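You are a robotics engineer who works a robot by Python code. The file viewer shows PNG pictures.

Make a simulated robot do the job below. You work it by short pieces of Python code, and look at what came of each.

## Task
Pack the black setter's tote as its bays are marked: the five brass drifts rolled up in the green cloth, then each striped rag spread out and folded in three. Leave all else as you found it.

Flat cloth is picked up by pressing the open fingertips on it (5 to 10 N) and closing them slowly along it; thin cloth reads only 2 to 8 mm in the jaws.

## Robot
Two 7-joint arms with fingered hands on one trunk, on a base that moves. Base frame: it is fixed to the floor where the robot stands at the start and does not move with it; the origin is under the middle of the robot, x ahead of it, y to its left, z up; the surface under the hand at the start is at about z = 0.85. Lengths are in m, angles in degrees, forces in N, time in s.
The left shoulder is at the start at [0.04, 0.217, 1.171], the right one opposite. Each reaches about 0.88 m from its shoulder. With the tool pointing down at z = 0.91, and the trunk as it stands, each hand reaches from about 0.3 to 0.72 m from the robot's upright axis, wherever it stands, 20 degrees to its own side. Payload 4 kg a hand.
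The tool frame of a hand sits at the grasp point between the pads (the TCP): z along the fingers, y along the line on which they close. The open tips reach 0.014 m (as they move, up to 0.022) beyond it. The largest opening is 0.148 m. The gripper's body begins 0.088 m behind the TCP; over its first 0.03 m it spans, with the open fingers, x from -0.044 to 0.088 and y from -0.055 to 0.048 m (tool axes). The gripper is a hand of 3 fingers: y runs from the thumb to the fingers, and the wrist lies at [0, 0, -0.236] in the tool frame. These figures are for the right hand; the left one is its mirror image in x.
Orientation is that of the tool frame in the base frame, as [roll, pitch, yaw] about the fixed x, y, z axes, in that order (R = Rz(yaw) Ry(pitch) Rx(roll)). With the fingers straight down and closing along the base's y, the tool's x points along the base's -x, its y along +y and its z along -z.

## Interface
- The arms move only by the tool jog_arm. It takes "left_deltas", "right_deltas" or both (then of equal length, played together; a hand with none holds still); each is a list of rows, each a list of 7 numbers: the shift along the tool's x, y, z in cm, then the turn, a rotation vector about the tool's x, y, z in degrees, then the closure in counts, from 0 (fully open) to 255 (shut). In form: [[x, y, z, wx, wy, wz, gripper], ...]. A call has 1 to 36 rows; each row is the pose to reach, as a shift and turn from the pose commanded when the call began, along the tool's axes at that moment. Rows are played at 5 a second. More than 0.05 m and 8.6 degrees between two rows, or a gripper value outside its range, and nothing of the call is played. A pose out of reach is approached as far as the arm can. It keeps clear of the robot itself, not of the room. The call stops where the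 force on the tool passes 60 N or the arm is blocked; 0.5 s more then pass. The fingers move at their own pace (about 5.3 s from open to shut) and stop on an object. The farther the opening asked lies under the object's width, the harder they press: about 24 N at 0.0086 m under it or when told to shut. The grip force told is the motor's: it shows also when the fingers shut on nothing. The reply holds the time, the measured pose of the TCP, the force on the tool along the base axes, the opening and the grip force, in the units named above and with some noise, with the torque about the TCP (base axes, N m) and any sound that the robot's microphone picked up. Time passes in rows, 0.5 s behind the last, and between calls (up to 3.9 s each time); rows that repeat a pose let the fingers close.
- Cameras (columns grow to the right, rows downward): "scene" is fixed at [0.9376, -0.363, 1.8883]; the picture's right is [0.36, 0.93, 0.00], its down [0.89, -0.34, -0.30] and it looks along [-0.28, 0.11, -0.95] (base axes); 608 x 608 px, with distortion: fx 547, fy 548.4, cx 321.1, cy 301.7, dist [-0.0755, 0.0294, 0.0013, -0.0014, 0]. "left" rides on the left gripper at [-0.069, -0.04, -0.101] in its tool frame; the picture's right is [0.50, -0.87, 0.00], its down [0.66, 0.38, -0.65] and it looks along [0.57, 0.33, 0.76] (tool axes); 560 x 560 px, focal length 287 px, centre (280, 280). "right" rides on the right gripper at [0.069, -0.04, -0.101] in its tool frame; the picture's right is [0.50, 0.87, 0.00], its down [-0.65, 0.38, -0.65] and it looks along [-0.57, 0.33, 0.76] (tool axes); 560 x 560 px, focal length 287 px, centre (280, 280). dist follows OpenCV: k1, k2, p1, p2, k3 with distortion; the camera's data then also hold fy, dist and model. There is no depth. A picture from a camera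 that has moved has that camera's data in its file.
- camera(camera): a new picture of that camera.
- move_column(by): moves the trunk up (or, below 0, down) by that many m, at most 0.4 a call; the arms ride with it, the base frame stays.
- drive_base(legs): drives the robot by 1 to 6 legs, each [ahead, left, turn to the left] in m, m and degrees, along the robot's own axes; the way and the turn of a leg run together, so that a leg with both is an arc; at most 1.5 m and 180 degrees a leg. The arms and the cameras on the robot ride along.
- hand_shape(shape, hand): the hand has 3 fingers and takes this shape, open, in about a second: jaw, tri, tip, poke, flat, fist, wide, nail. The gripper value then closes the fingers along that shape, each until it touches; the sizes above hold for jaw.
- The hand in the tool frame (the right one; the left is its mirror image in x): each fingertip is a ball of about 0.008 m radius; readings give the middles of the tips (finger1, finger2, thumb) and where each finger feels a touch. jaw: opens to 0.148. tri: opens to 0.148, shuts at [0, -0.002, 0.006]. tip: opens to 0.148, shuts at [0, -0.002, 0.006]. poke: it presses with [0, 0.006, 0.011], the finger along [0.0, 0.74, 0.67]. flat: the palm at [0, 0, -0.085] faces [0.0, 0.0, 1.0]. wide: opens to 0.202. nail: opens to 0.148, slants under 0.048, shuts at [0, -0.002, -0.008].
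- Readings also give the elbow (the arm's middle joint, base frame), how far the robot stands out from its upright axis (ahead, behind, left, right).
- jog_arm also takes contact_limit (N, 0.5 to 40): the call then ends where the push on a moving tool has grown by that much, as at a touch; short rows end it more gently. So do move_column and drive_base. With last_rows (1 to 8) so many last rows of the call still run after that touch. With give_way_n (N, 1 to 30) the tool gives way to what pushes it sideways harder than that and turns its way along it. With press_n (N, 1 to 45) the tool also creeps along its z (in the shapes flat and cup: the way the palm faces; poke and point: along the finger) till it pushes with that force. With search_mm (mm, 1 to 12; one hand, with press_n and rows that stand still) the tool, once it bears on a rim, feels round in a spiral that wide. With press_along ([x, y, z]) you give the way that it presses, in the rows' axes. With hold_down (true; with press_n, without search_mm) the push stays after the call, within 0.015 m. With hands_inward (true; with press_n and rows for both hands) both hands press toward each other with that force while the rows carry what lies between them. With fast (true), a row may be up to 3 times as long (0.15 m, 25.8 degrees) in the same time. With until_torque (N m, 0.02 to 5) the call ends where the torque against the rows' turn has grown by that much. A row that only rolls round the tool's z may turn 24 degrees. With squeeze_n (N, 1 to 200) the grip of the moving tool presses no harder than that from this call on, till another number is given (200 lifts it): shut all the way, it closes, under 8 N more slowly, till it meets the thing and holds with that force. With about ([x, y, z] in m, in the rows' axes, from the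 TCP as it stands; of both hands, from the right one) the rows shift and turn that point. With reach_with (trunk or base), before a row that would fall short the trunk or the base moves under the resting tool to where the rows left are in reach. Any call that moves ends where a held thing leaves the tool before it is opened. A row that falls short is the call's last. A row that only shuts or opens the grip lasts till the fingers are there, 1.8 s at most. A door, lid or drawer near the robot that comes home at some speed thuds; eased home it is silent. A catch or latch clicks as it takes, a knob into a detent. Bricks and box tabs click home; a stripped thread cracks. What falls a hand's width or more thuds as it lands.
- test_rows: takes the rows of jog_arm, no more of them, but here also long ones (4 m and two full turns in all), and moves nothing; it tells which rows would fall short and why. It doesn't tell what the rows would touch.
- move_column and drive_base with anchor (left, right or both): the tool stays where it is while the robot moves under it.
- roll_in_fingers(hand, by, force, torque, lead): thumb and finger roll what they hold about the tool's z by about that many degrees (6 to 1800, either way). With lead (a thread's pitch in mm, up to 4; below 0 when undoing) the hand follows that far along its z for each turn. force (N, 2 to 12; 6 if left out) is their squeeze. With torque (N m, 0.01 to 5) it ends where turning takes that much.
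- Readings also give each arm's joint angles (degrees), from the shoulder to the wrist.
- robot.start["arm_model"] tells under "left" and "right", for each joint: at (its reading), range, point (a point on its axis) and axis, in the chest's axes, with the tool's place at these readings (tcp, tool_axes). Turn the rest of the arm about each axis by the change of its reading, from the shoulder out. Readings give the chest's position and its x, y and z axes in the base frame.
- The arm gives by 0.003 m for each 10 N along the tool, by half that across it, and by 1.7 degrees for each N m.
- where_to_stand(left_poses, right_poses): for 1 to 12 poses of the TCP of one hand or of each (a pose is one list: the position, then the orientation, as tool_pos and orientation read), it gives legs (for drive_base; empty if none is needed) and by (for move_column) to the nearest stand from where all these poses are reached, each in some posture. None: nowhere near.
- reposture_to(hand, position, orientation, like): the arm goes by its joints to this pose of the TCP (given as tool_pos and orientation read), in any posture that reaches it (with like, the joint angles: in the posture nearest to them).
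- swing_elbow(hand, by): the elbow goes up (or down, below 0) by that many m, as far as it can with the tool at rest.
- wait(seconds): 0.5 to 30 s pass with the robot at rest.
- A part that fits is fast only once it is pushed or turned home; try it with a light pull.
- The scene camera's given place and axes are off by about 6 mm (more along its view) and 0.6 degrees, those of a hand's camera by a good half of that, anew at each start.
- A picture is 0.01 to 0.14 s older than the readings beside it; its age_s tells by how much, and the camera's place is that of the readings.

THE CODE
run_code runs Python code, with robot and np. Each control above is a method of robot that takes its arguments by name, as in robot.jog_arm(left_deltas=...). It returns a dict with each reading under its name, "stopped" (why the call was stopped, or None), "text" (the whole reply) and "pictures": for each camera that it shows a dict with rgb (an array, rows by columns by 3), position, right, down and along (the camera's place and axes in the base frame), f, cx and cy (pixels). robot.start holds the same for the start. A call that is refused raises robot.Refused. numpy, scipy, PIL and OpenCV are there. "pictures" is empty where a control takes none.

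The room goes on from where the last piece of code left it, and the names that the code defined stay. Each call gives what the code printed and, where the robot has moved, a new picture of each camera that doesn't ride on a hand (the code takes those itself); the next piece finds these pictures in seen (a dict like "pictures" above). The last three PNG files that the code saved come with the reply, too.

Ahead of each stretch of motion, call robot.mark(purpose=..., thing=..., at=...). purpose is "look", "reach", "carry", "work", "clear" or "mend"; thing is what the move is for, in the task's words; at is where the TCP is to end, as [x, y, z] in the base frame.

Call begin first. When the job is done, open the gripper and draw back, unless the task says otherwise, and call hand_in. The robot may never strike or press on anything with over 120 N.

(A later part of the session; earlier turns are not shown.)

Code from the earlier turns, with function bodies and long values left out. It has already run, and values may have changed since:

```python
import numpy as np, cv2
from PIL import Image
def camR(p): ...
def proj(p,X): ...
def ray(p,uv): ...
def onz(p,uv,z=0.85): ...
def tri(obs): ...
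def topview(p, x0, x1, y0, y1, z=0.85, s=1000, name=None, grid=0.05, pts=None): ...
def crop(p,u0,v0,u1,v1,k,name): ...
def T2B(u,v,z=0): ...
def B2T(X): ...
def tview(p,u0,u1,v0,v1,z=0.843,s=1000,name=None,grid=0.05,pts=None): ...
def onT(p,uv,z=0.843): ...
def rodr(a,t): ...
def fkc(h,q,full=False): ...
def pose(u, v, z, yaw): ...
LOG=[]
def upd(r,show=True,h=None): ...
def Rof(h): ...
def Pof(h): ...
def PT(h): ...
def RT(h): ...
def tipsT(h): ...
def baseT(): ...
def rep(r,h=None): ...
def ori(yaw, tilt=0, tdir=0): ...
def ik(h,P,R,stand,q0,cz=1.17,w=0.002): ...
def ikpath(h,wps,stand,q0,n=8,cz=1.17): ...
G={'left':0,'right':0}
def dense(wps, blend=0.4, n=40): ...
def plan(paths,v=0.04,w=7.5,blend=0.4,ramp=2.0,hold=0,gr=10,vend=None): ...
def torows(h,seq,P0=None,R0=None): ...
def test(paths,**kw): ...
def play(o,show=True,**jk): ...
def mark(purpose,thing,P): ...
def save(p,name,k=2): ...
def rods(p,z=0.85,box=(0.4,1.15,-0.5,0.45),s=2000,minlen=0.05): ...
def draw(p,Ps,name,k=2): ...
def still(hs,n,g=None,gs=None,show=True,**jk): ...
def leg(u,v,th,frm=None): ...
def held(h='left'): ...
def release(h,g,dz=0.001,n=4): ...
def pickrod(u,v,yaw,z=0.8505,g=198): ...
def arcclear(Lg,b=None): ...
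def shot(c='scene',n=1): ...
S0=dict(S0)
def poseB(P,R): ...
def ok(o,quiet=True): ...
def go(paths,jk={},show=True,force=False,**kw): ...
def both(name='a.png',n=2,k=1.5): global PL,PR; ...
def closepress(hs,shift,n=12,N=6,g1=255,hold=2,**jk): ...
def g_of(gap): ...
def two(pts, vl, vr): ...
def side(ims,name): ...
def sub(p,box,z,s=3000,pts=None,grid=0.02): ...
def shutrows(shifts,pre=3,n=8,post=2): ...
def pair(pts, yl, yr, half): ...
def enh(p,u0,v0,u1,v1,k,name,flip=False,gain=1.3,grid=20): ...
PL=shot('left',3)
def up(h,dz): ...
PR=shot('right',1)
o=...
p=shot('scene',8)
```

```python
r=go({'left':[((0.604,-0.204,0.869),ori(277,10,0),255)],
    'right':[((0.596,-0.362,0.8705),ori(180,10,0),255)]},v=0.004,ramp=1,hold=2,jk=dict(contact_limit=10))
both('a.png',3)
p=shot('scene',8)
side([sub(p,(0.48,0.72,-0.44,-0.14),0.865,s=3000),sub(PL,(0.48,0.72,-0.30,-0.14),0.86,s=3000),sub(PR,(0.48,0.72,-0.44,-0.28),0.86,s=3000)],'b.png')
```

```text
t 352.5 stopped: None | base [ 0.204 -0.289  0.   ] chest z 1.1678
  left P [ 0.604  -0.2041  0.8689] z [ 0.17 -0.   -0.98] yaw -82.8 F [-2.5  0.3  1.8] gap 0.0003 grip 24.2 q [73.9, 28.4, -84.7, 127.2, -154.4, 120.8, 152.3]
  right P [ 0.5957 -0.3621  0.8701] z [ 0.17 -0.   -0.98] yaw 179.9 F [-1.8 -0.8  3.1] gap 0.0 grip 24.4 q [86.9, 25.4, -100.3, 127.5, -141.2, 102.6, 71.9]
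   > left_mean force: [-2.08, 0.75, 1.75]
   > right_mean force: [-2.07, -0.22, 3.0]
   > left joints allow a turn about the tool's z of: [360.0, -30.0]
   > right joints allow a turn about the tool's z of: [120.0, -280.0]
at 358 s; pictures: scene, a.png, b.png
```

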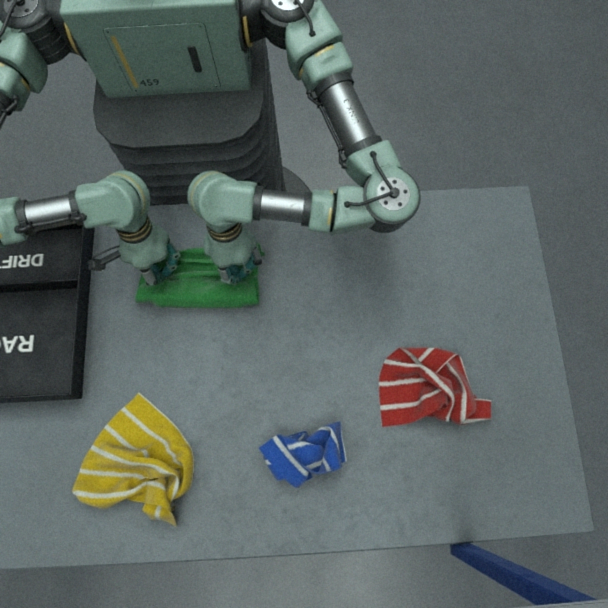

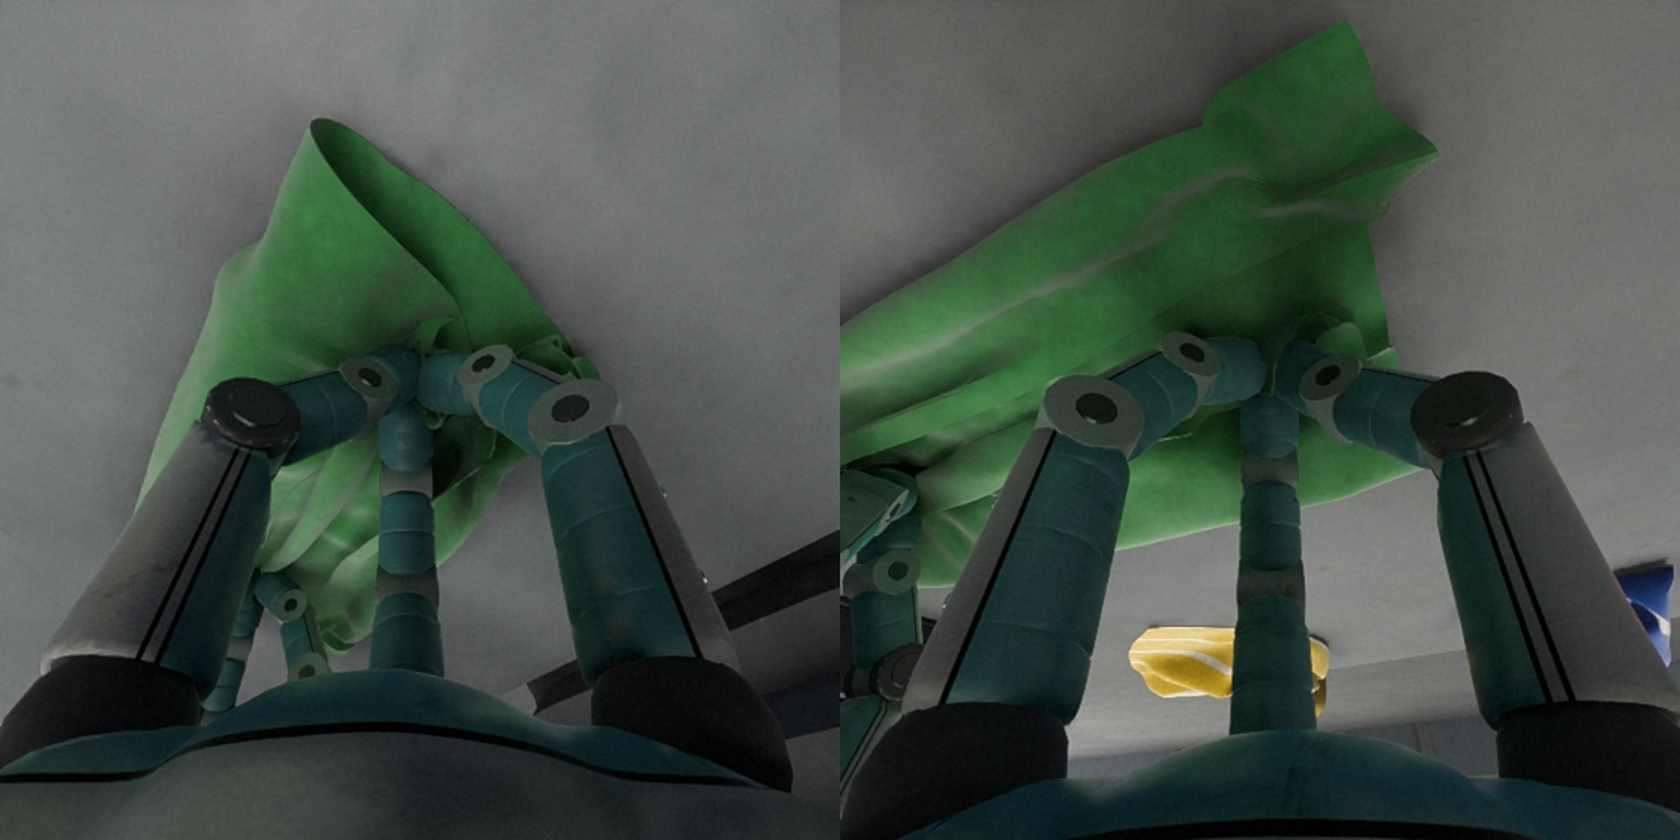

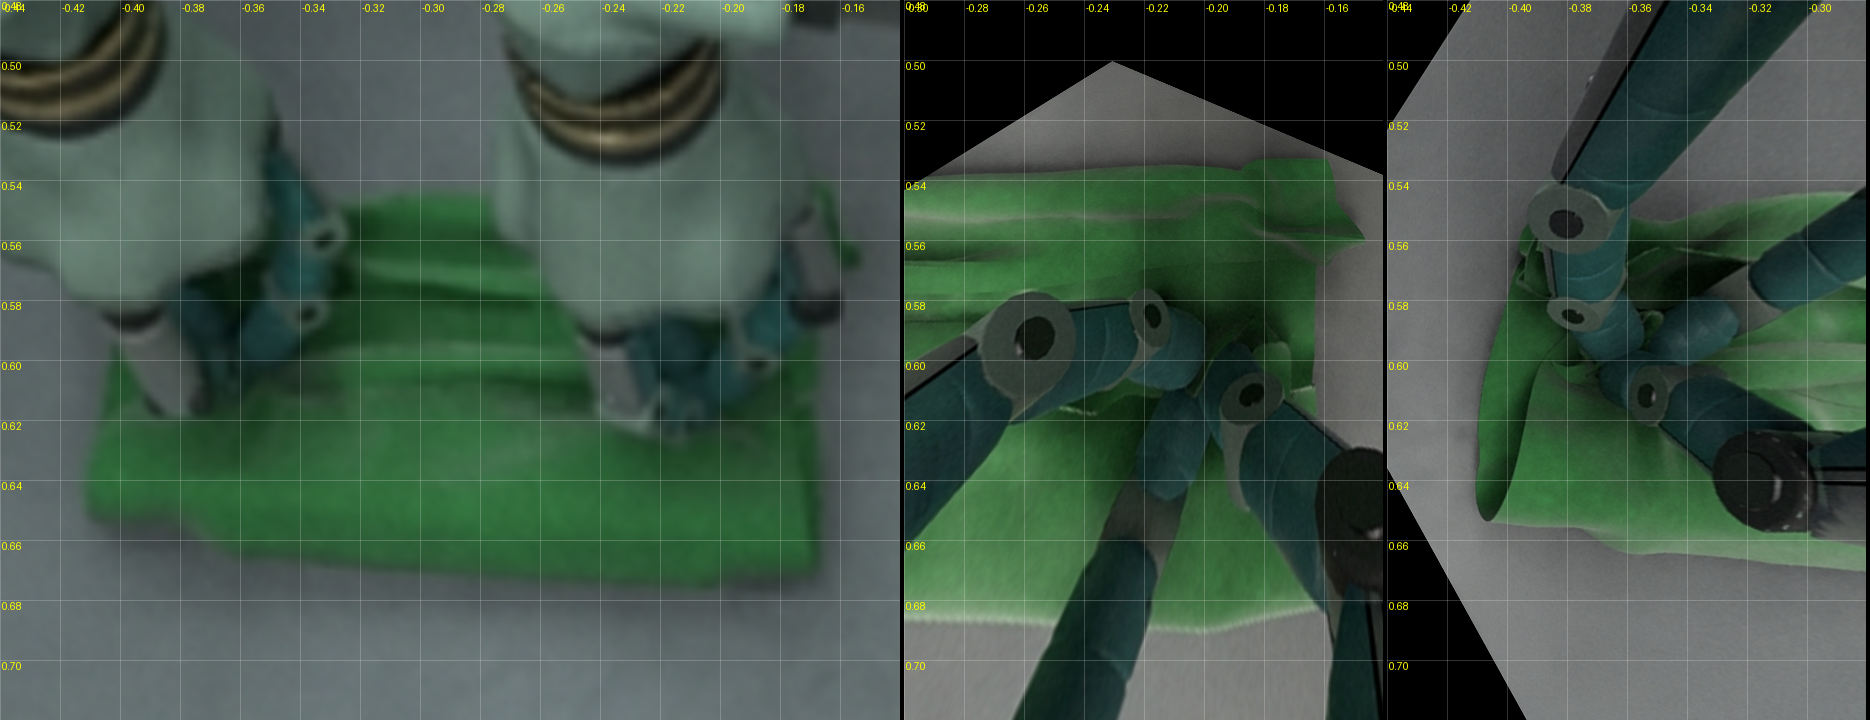

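```python
print(PT('left'),PT('right'),G)
mark('clear','green cloth',(0.57,-0.283,0.92))
o={}
for h,yw in (('left',277),('right',180)):
    P=PT(h)
    o[h]=[(P+[-0.002,0,0.001],ori(yw,10,0),235),(P+[-0.005,0,0.002],ori(yw,10,0),215),(P+[-0.009,0,0.003],ori(yw,10,0),210),(P+[-0.013,0,0.004],ori(yw,10,0),210),(P+[-0.016,0,0.006],ori(yw,10,0),210),(P+[-0.018,0,0.012],ori(yw,10,0),210)]
play(o,show=False)
go({'left':[((0.580,-0.198,0.905),ori(272,8,0),200),((0.570,-0.190,0.925),ori(262,5,0),190)],
    'right':[((0.574,-0.368,0.905),ori(180,8,0),200),((0.566,-0.378,0.925),ori(180,5,0),190)]},v=0.02,ramp=1)
both('a.png',3)
p=shot('scene',8)
side([sub(p,(0.48,0.72,-0.44,-0.13),0.865,s=3000),sub(PL,(0.48,0.72,-0.29,-0.13),0.86,s=3000),sub(PR,(0.48,0.72,-0.44,-0.28),0.86,s=3000)],'b.png')
```

```text
[ 0.60399393 -0.2041254   0.8689    ] [ 0.59568219 -0.36213494  0.8701    ] {'left': 255, 'right': 255}
t 361.8 stopped: None | base [ 0.204 -0.289  0.   ] chest z 1.1678
  left P [ 0.5695 -0.1903  0.9257] z [ 0.09 -0.   -1.  ] yaw -98.0 F [-0.2  0.7 -0.3] gap 0.0372 grip 0.1 q [81.1, 30.3, -80.8, 132.8, -140.9, 123.7, 140.1]
  right P [ 0.5665 -0.3785  0.9259] z [ 0.09  0.   -1.  ] yaw -179.8 F [-0.1 -0.4  0.5] gap 0.038 grip 0.1 q [92.0, 28.8, -93.6, 132.4, -129.6, 106.6, 69.5]
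   > left joints allow a turn about the tool's z of: [340.0, -50.0]
   > right joints allow a turn about the tool's z of: [130.0, -260.0]
at 362 s; pictures: scene, a.png, b.png
```

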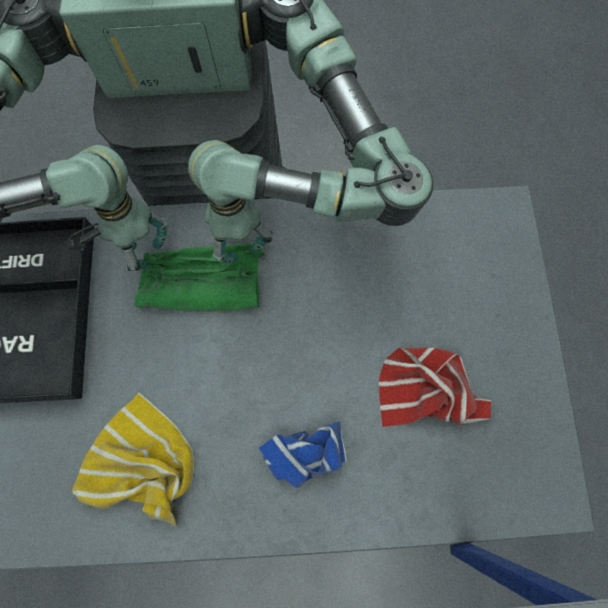

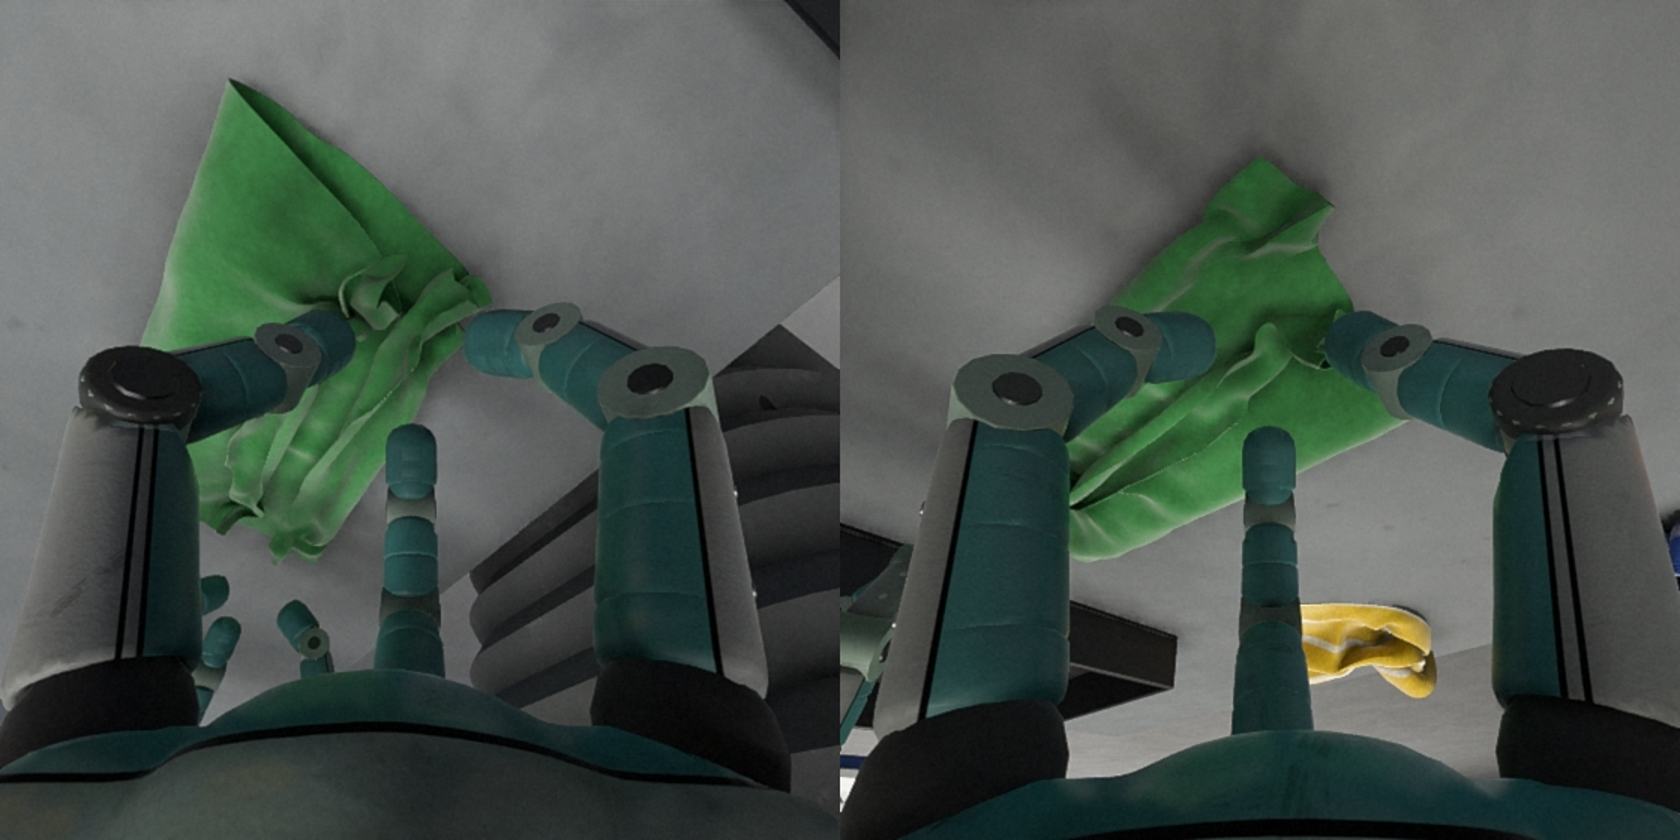

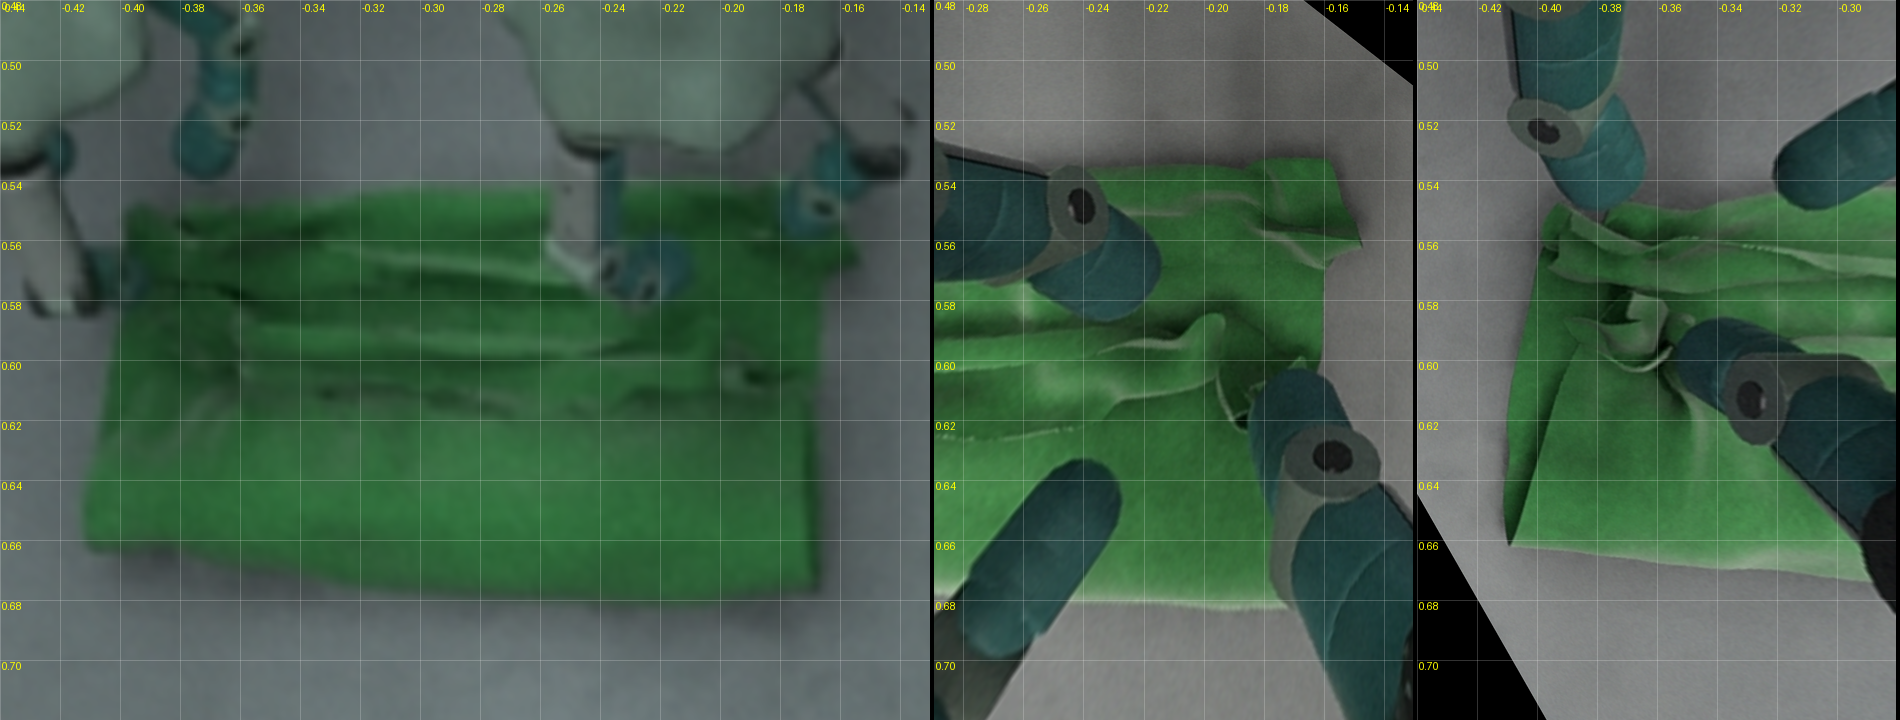

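```python
print(len(LOG), list(LOG[-1].keys()))
for i,r in enumerate(LOG):
    t=r.get('clock')
    if t is None or t<225 or t>336: continue
    s=f"{i} t{t} "
    for h in ('left','right'):
        if h+'_tool_pos' in r:
            P=B2T(np.array(r[h+'_tool_pos']))
            s+=f"| {h[0]} {np.round(P,3)} F{r.get(h+'_wrist_force')} gap{r.get(h+'_finger_gap')} gr{r.get(h+'_grip_force')} {r.get(h+'_shape')} "
    print(s, 'STOP' if r.get('stopped') else '')
```

```text
103 ['stopped', 'text', 'clock', 'left_tool_pos', 'left_orientation', 'left_wrist_force', 'left_ft_torque', 'left_finger_gap', 'left_grip_force', 'left_shape', 'left_fingertips', 'left_joint angles', 'left_elbow', 'right_tool_pos', 'right_orientation', 'right_wrist_force', 'right_ft_torque', 'right_finger_gap', 'right_grip_force', 'right_shape', 'right_fingertips', 'right_joint angles', 'right_elbow', "left joints allow a turn about the tool's z of", "right joints allow a turn about the tool's z of", 'trunk travel left (down, up)', 'robot x, y, heading', 'stands out', 'chest position', 'chest axes']
69 t226.3 | l [0.658 0.001 0.98 ] F[-1.0, -0.2, 0.6] gap0.0367 gr0.1 jaw | r [ 0.654 -0.282  0.926] F[-0.4, -0.6, 0.9] gap0.1231 gr0.1 jaw  
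70 t231.0 | l [0.659 0.    0.981] F[-0.5, -0.2, 0.5] gap0.0367 gr0.0 jaw | r [ 0.661 -0.282  0.868] F[0.0, -0.4, 0.6] gap0.1231 gr0.0 jaw  
71 t236.4 | l [0.658 0.    0.981] F[-0.7, -0.5, 0.3] gap0.0367 gr0.0 jaw | r [ 0.663 -0.282  0.866] F[1.5, -0.5, 9.4] gap0.0556 gr23.9 jaw  
72 t240.9 | l [ 0.679 -0.06   0.9  ] F[-0.1, 0.0, 0.3] gap0.09 gr0.0 jaw | r [ 0.663 -0.282  0.868] F[2.4, -1.0, 11.5] gap0.0547 gr24.1 jaw  
73 t244.2 | l [ 0.679 -0.06   0.899] F[-0.9, 0.4, 0.6] gap0.09 gr0.1 jaw | r [ 0.662 -0.282  0.887] F[0.9, -0.5, 7.4] gap0.025 gr24.4 jaw  
74 t246.7 | l [ 0.68  -0.06   0.899] F[-0.9, 0.2, 0.3] gap0.09 gr0.1 jaw | r [ 0.662 -0.282  0.907] F[-0.3, -0.9, -1.7] gap0.0198 gr23.8 jaw  
75 t253.7 | l [ 0.68  -0.06   0.899] F[-1.1, 0.4, 0.2] gap0.09 gr0.0 jaw | r [ 0.662 -0.282  0.922] F[0.3, -0.4, -1.9] gap0.0198 gr23.5 jaw  
76 t261.2 | l [ 0.681 -0.105  0.897] F[-1.1, -0.8, 0.7] gap0.1131 gr0.1 jaw | r [ 0.661 -0.283  0.923] F[0.2, -0.6, -1.1] gap0.0198 gr24.4 jaw  
77 t272.4 | l [ 0.719 -0.1    0.93 ] F[-1.1, -0.1, 0.6] gap0.0592 gr0.1 jaw | r [ 0.75  -0.36   0.961] F[0.1, -0.4, 0.6] gap0.0588 gr0.0 jaw  
78 t279.9 | l [ 0.771 -0.202  0.873] F[-0.7, -0.1, 0.6] gap0.0465 gr0.1 jaw | r [ 0.754 -0.362  0.874] F[-0.2, -0.3, 0.7] gap0.0441 gr0.0 jaw  
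79 t286.3 | l [ 0.771 -0.202  0.867] F[-0.6, 0.6, 1.0] gap0.0465 gr0.0 jaw | r [ 0.751 -0.356  0.868] F[-0.2, -0.4, 0.9] gap0.0441 gr0.0 jaw  
80 t290.2 | l [ 0.772 -0.202  0.866] F[0.3, -1.0, 7.1] gap0.0 gr23.8 jaw | r [ 0.751 -0.355  0.865] F[0.3, 0.4, 8.5] gap0.0 gr24.0 jaw  
81 t293.2 | l [ 0.735 -0.198  0.956] F[0.0, 0.4, 0.4] gap0.0 gr23.4 jaw | r [ 0.735 -0.366  0.956] F[0.1, -0.5, 0.1] gap0.0 gr23.7 jaw  
82 t296.6 | l [ 0.62 -0.19  0.99] F[-0.1, -1.0, -0.2] gap0.0 gr24.5 jaw | r [ 0.62  -0.377  0.989] F[1.6, 0.8, -1.3] gap0.0 gr24.0 jaw  
83 t302.7 | l [ 0.535 -0.189  0.872] F[-0.8, -0.8, 0.1] gap0.0 gr24.4 jaw | r [ 0.535 -0.375  0.872] F[1.9, 0.8, 1.3] gap0.0 gr24.2 jaw  
84 t306.5 | l [ 0.6   -0.184  0.97 ] F[-0.2, 0.1, -0.2] gap0.0447 gr0.0 jaw | r [ 0.599 -0.383  0.97 ] F[0.0, -0.1, 0.0] gap0.0458 gr0.0 jaw  
85 t308.4 | l [ 0.667 -0.192  0.971] F[-0.3, 0.0, 0.6] gap0.0447 gr0.0 jaw | r [ 0.666 -0.392  0.971] F[0.2, -0.7, 0.1] gap0.0458 gr0.0 jaw  
86 t310.1 | l [ 0.771 -0.17   0.934] F[-0.4, -0.1, 0.7] gap0.0594 gr0.1 jaw | r [ 0.756 -0.4    0.935] F[-0.3, -0.4, 0.5] gap0.0592 gr0.0 jaw  
87 t314.0 | l [ 0.773 -0.205  0.871] F[-0.6, 0.1, 0.7] gap0.0477 gr0.1 jaw | r [ 0.757 -0.374  0.871] F[-0.3, -0.2, 0.7] gap0.0491 gr0.1 jaw  
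88 t316.7 | l [ 0.802 -0.208  0.866] F[-1.0, 0.3, 2.0] gap0.0477 gr0.0 jaw | r [ 0.786 -0.377  0.865] F[-1.3, 0.5, 3.2] gap0.0488 gr0.0 jaw  
89 t318.7 | l [ 0.772 -0.188  0.868] F[-0.1, 0.3, 0.2] gap0.0406 gr0.1 jaw | r [ 0.762 -0.378  0.867] F[0.3, -0.2, 0.6] gap0.0393 gr0.0 jaw  
90 t321.7 | l [ 0.764 -0.2    0.867] F[-0.2, 1.0, 9.7] gap0.0003 gr23.6 jaw | r [ 0.754 -0.366  0.864] F[0.3, -0.7, 6.4] gap0.0009 gr23.9 jaw  
91 t323.8 | l [ 0.76  -0.199  0.889] F[-1.2, 0.2, -0.8] gap0.0003 gr23.7 jaw | r [ 0.749 -0.367  0.89 ] F[0.0, -0.5, 0.3] gap0.001 gr3.0 jaw  
92 t327.8 | l [ 0.76  -0.199  0.889] F[-1.1, 0.0, -0.9] gap0.0003 gr24.0 jaw | r [ 0.749 -0.366  0.89 ] F[0.0, -0.6, 0.8] gap0.0423 gr0.0 jaw  
93 t329.0 | l [ 0.76  -0.199  0.889] F[-1.1, 0.2, -0.6] gap0.0003 gr24.0 jaw | r [ 0.75  -0.366  0.868] F[-0.4, -0.8, 0.2] gap0.0423 gr0.0 jaw  
94 t332.0 | l [ 0.76  -0.2    0.889] F[-2.1, -1.6, -1.3] gap0.0003 gr24.0 jaw | r [ 0.744 -0.365  0.865] F[0.2, 1.1, 5.2] gap0.0 gr24.0 jaw  
95 t334.0 | l [ 0.76  -0.199  0.889] F[-1.5, -1.9, -0.8] gap0.0003 gr24.5 jaw | r [ 0.744 -0.367  0.89 ] F[0.0, 2.6, -1.0] gap0.0 gr24.0 jaw  
96 t335.9 | l [ 0.715 -0.201  0.908] F[-0.3, -1.1, -0.7] gap0.0003 gr23.9 jaw | r [ 0.705 -0.367  0.909] F[0.8, 0.7, -0.4] gap0.0 gr24.0 jaw
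at 362 s; pictures: none, as the robot has not moved
```

```python
def rg(g): return 0.074*(1-g/255)+0.008
def tipsM(g):
    r=rg(g);return np.array([[0.866*r,0.5*r,0.006],[-0.866*r,0.5*r,0.006],[0,-r,0.006]])
def pairTCP(M,R,g,az):
    # TCP so that the middle of the two tips other than the one lying toward azimuth az is at M
    T=tipsM(g)@R.T;d=np.array([np.cos(np.radians(az)),np.sin(np.radians(az)),0]);k=np.argmax((T-T.mean(0))@d)
    return np.array(M,float)-np.delete(T,k,0).mean(0)
RLn=ori(240,12,180);RRn=ori(120,12,180)
ML=np.array([0.556,-0.184,0.869]);MR=np.array([0.563,-0.379,0.870])
PLn=pairTCP(ML,RLn,172,180);PRn=pairTCP(MR,RRn,172,180);print(PLn,PRn)
mark('reach','green cloth',(PLn+PRn)/2)
go({'left':[(PLn+[0.002,0,0.03],RLn,172),(PLn,RLn,172)],'right':[(PRn+[0.002,0,0.03],RRn,172),(PRn,RRn,172)]},v=[0.02,0.012],w=8,ramp=1.5)
print(tipsT('left'),tipsT('right'))
both('a.png',3)
p=shot('scene',8)
side([sub(p,(0.48,0.72,-0.44,-0.13),0.865,s=3000),sub(PL,(0.48,0.72,-0.29,-0.13),0.86,s=3000),sub(PR,(0.48,0.72,-0.44,-0.28),0.86,s=3000)],'b.png')
```

```text
[ 0.54155526 -0.1840002   0.87820437] [ 0.54855526 -0.3789998   0.87920437]
t 364.7 stopped: None | base [ 0.204 -0.289  0.   ] chest z 1.1678
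  left P [ 0.5412 -0.1844  0.8778] z [-0.21  0.   -0.98] yaw -119.4 F [0.  0.3 1.3] gap 0.0476 grip 0.0 q [75.9, 31.6, -84.3, 123.6, -128.1, 116.5, 113.2]
  right P [ 0.5482 -0.3788  0.8788] z [-0.21 -0.   -0.98] yaw 119.6 F [ 0.2 -0.4  0.7] gap 0.0465 grip 0.0 q [77.2, 28.8, -85.5, 120.7, -127.0, 115.5, 113.2]
   > left joints allow a turn about the tool's z of: [300.0, -90.0]
   > right joints allow a turn about the tool's z of: [90.0, -290.0]
[[ 0.5089192  -0.18465979  0.87887413]
 [ 0.55488037 -0.21175725  0.86878317]
 [ 0.55533796 -0.15718229  0.86797432]] [[ 0.51540844 -0.3794049   0.87921777]
 [ 0.56177373 -0.35168035  0.86943266]
 [ 0.56296938 -0.40604983  0.86957544]]
at 365 s; pictures: scene, a.png, b.png
```

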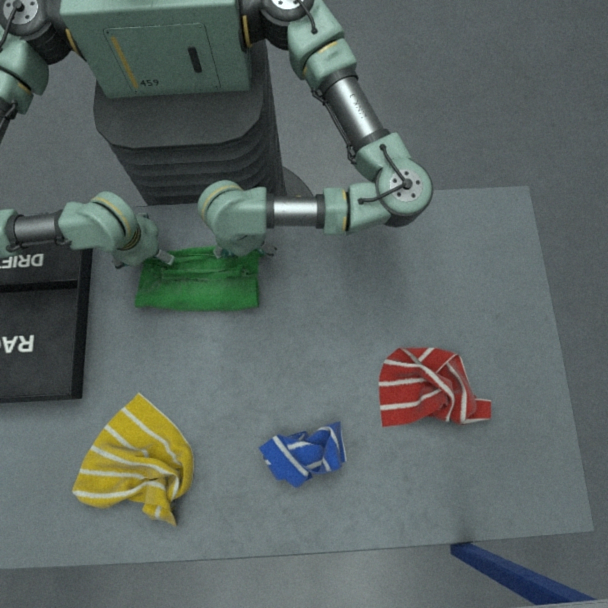

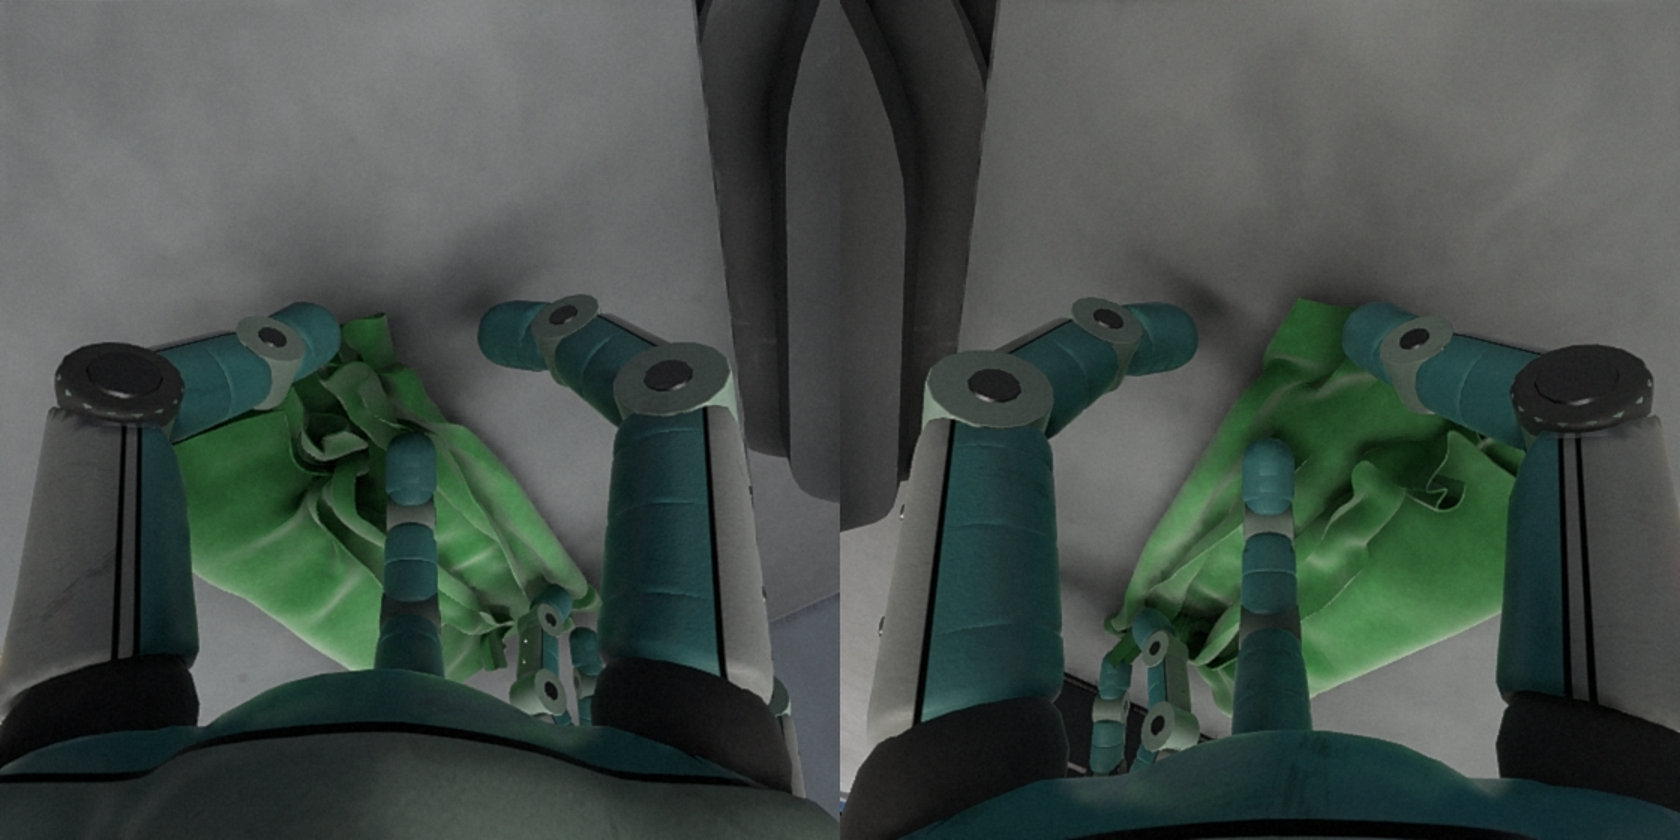

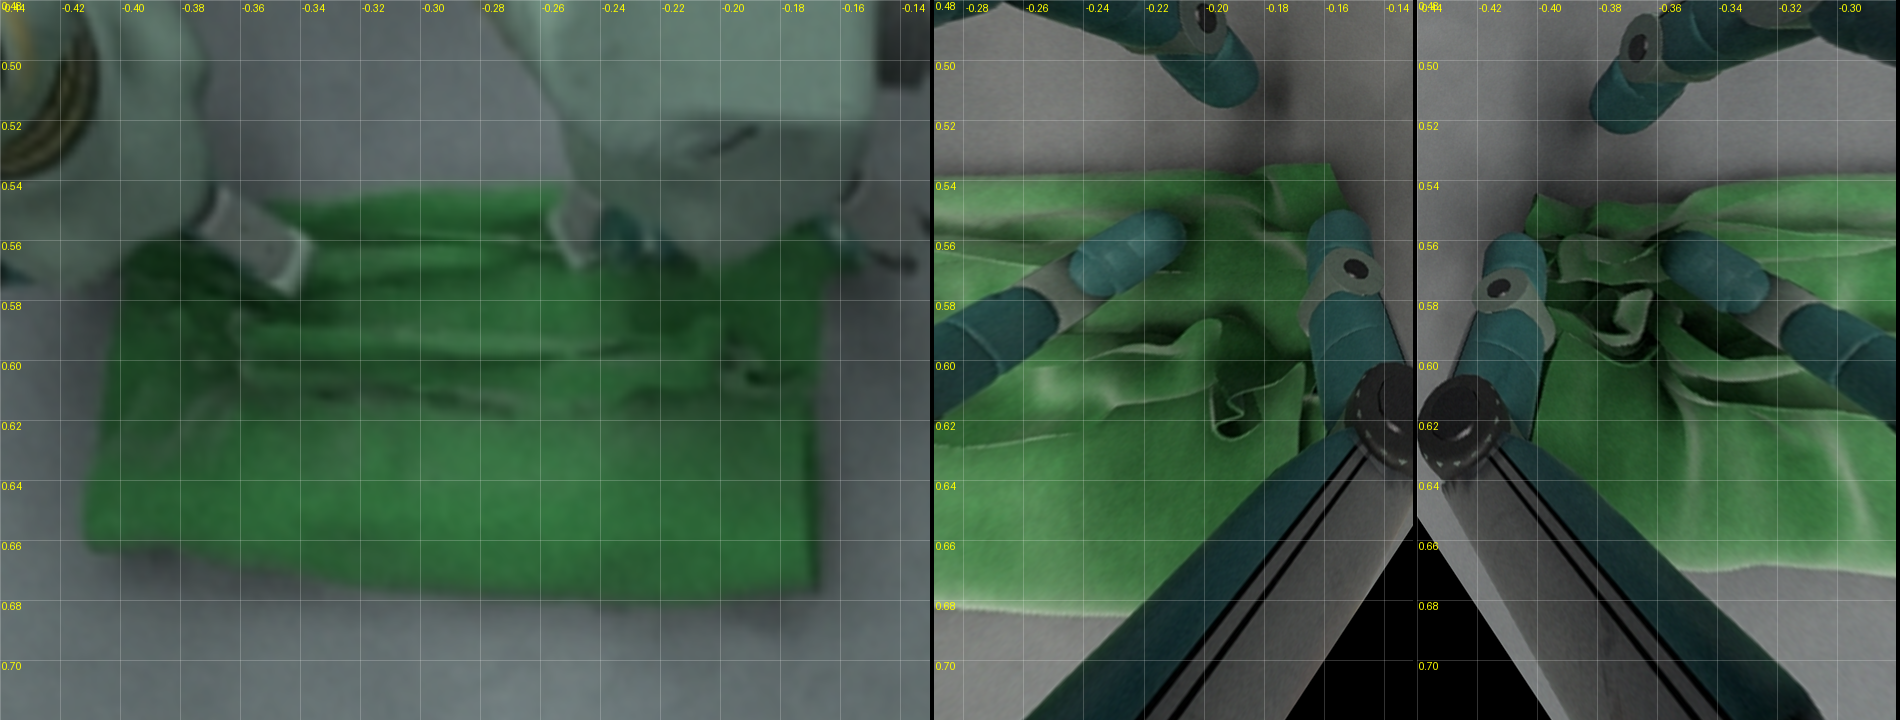

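```python
sL=pairTCP(ML+[0,-0.013,0],RLn,255,180)-PLn;sR=pairTCP(MR+[0,0.010,0],RRn,255,180)-PRn;print(sL,sR)
mark('work','green cloth',(0.56,-0.283,0.875))
r=play(shutrows({'left':sL,'right':sR},pre=3,n=8),press_n=6)
if not r['stopped']:
    go({'left':[((0.560,-0.198,0.905),ori(240,8,180),255)],'right':[((0.566,-0.368,0.905),ori(120,8,180),255)]},v=0.012,ramp=1)
both('a.png',3)
p=shot('scene',8)
side([sub(p,(0.48,0.72,-0.44,-0.13),0.865,s=3000),sub(PL,(0.48,0.72,-0.29,-0.13),0.86,s=3000),sub(PR,(0.48,0.72,-0.44,-0.28),0.86,s=3000)],'b.png')
```

```text
[ 0.01177971 -0.01299985 -0.00250385] [ 0.01177971  0.00999985 -0.00250385]
t 368.0 stopped: None | base [ 0.204 -0.289  0.   ] chest z 1.1678
  left P [ 0.5509 -0.1972  0.867 ] z [-0.21  0.   -0.98] yaw -119.4 F [-0.6  1.2  6.8] gap 0.0 grip 24.2 q [75.2, 29.3, -85.3, 120.1, -129.0, 115.6, 112.4]
  right P [ 0.5572 -0.3689  0.8661] z [-0.21 -0.   -0.98] yaw 119.6 F [-0.1 -0.4  3.5] gap 0.0 grip 24.0 q [76.3, 27.0, -86.5, 117.4, -128.0, 114.3, 112.2]
   > left_mean force: [-0.37, 0.66, 7.61]
   > right_mean force: [-1.26, -0.59, 5.91]
   > left joints allow a turn about the tool's z of: [300.0, -90.0]
   > right joints allow a turn about the tool's z of: [90.0, -290.0]
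t 370.1 stopped: None | base [ 0.204 -0.289  0.   ] chest z 1.1678
  left P [ 0.5601 -0.1975  0.9027] z [-0.14 -0.   -0.99] yaw -119.7 F [-0.3  0.2  0.4] gap 0.0 grip 2.7 q [79.6, 29.5, -83.2, 122.9, -128.6, 117.8, 114.0]
  right P [ 0.5662 -0.368   0.9039] z [-0.14 -0.   -0.99] yaw 119.6 F [-0.1 -0.6 -0.3] gap 0.0 grip 23.9 q [80.9, 27.0, -84.4, 120.4, -127.7, 116.7, 114.2]
   > left joints allow a turn about the tool's z of: [300.0, -80.0]
   > right joints allow a turn about the tool's z of: [80.0, -300.0]
at 370 s; pictures: scene, a.png, b.png
```

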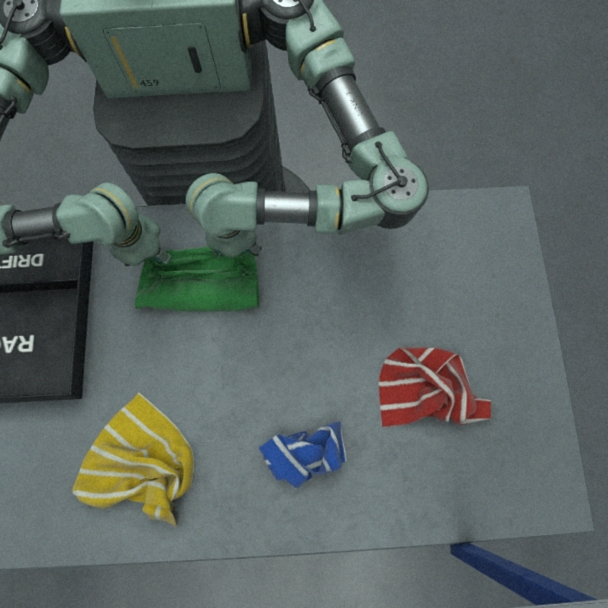

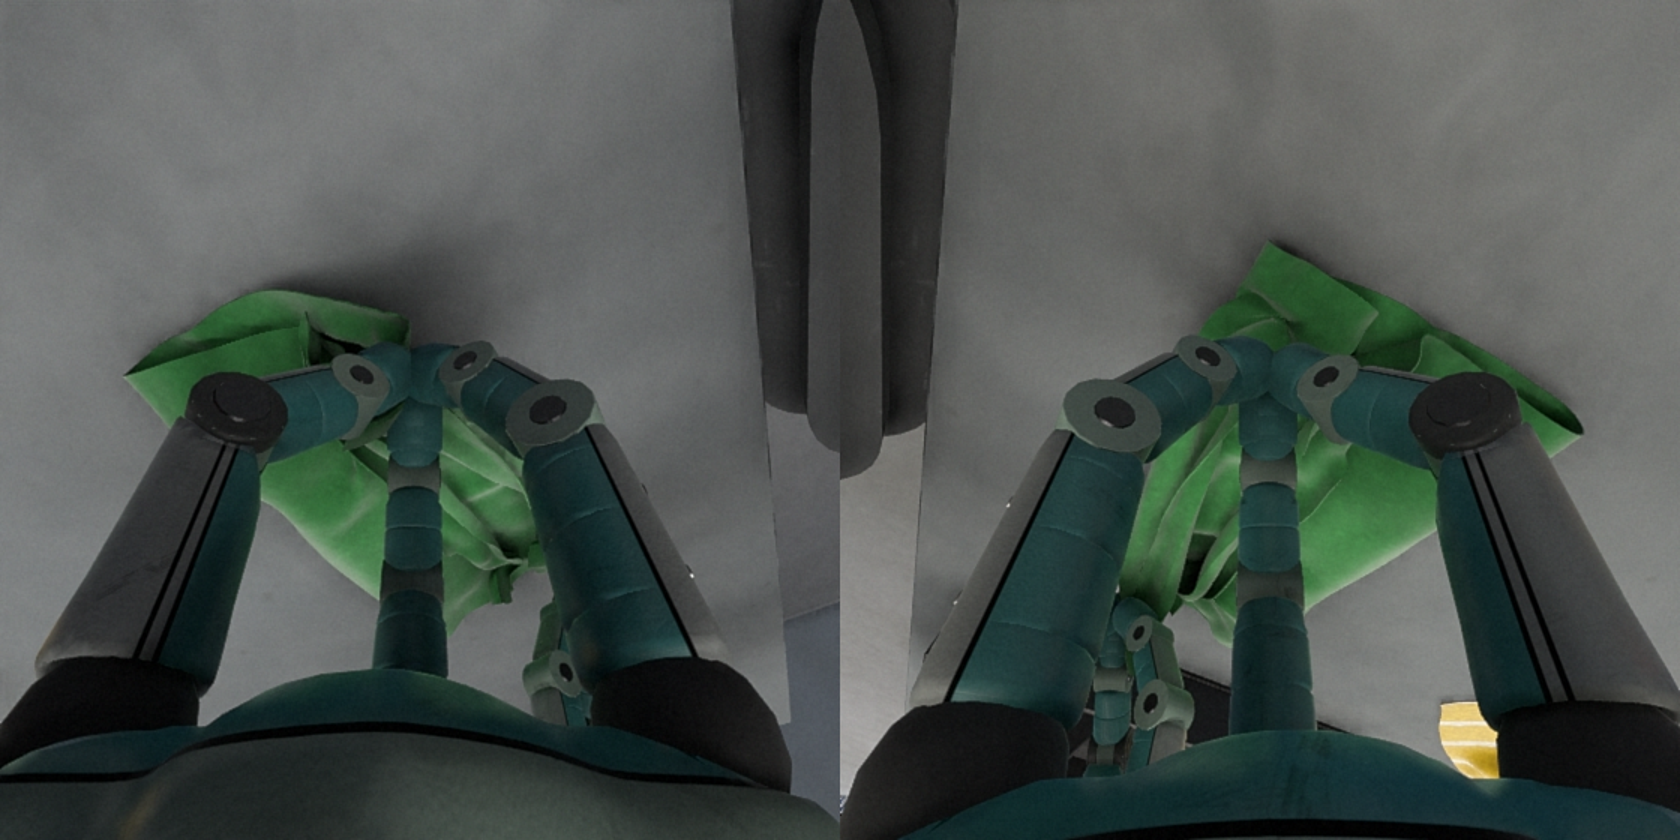

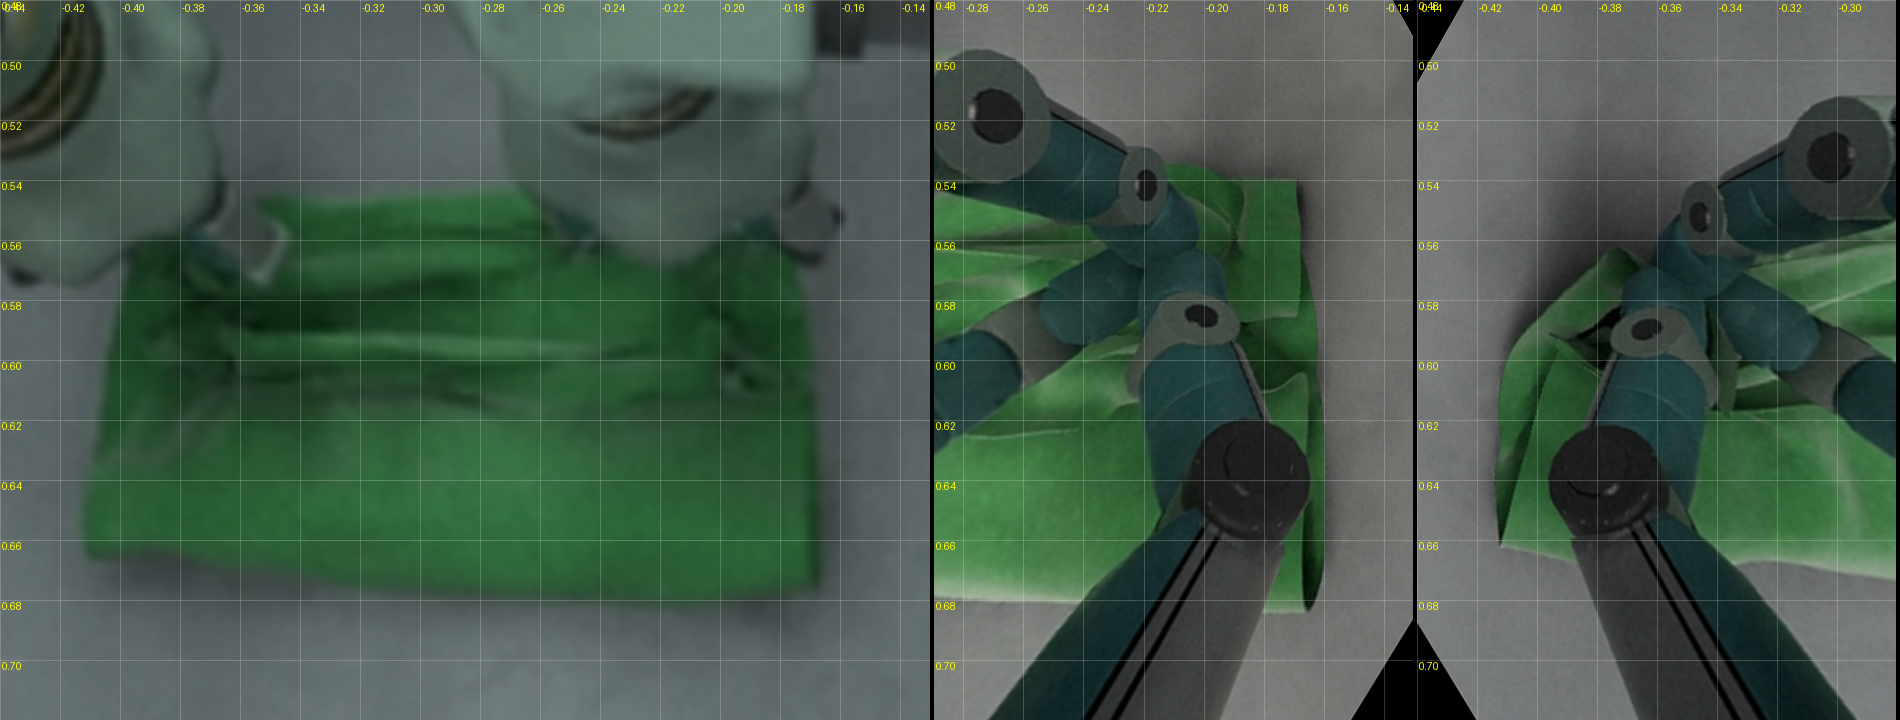

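```python
RLn=ori(240,7,205)
ML=np.array([0.555,-0.2015,0.868]);PLn=pairTCP(ML,RLn,170,180);print(PLn,PLn+tipsM(170)@RLn.T)
mark('mend','green cloth',PLn)
o={'left':[(PT('left')+(PLn+[0,0,0.018]-PT('left'))*f,RLn if f>0.5 else ori(240,8,190),170) for f in (0.2,0.4,0.6,0.8,0.9,1,1)]+[(PLn+[0,0,dz],RLn,170) for dz in (0.014,0.008,0.003,0,0)]}
play(o)
print(tipsT('left'))
PL=shot('left',3)
side([sub(PL,(0.48,0.72,-0.29,-0.13),0.86,s=3000),np.array(Image.fromarray(PL['rgb']).resize((720,720)))],'b.png')
```

```text
[ 0.53942973 -0.20114455  0.87575928] [[ 0.55508041 -0.22975229  0.86945709]
 [ 0.50630108 -0.20136073  0.87341202]
 [ 0.55491959 -0.17324771  0.86654291]]
t 372.7 stopped: None | base [ 0.204 -0.289  0.   ] chest z 1.1678
  left P [ 0.5394 -0.2012  0.8756] z [-0.11 -0.05 -0.99] yaw -120.0 F [-0.6 -0.7  0.8] gap 0.0494 grip 0.2 q [74.6, 30.8, -83.6, 128.4, -133.5, 114.4, 118.9]
   > left joints allow a turn about the tool's z of: [310.0, -80.0]
[[ 0.50558982 -0.20007041  0.87321958]
 [ 0.55581271 -0.23073513  0.86880417]
 [ 0.55475598 -0.17355296  0.86629761]]
at 373 s; pictures: scene, b.png
```

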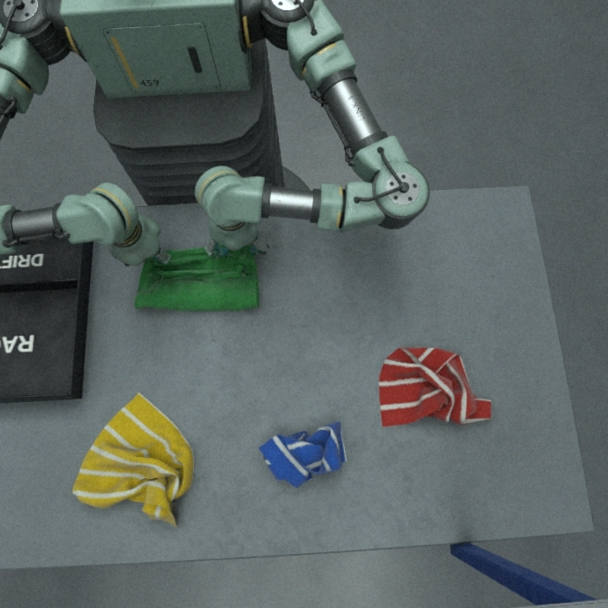

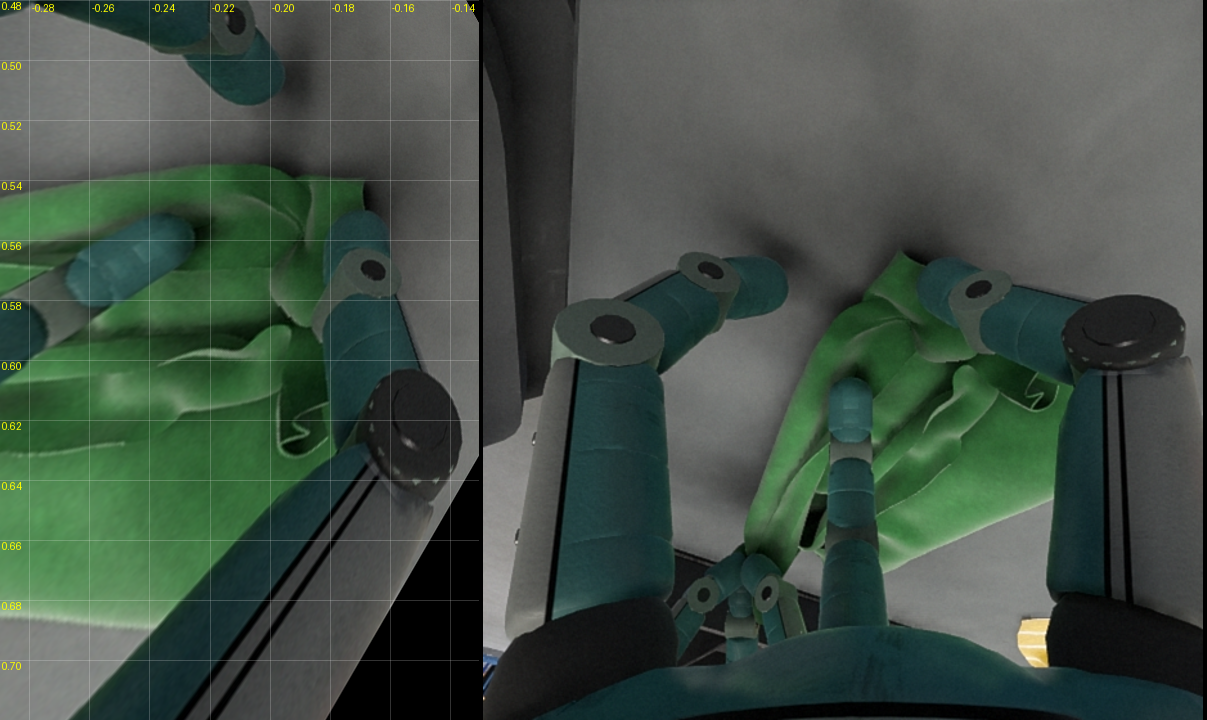

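```python
sL=pairTCP(ML+[0,-0.007,0],RLn,255,180)-PLn
r=play(shutrows({'left':sL},pre=4,n=8),press_n=9)
if not r['stopped']:
    go({'left':[((0.560,-0.207,0.903),ori(240,6,200),255)]},v=0.012,ramp=1)
both('a.png',3)
```

```text
t 376.1 stopped: None | base [ 0.204 -0.289  0.   ] chest z 1.1678
  left P [ 0.5509 -0.2095  0.8668] z [-0.11 -0.05 -0.99] yaw -120.1 F [-0.3  0.6  7.9] gap 0.0 grip 23.9 q [74.1, 29.5, -84.3, 125.2, -134.2, 113.3, 117.5]
   > left_mean force: [-0.55, 1.93, 10.27]
   > right_mean force: [-0.12, -0.3, -0.15]
   > left joints allow a turn about the tool's z of: [310.0, -80.0]
t 377.5 stopped: None | base [ 0.204 -0.289  0.   ] chest z 1.1678
  left P [ 0.5595 -0.2065  0.9005] z [-0.1  -0.03 -0.99] yaw -119.6 F [-0.2 -0.5  0.1] gap 0.0 grip 23.9 q [78.5, 29.3, -82.4, 124.9, -130.8, 116.4, 116.6]
   > left joints allow a turn about the tool's z of: [300.0, -80.0]
at 378 s; pictures: scene, a.png
```

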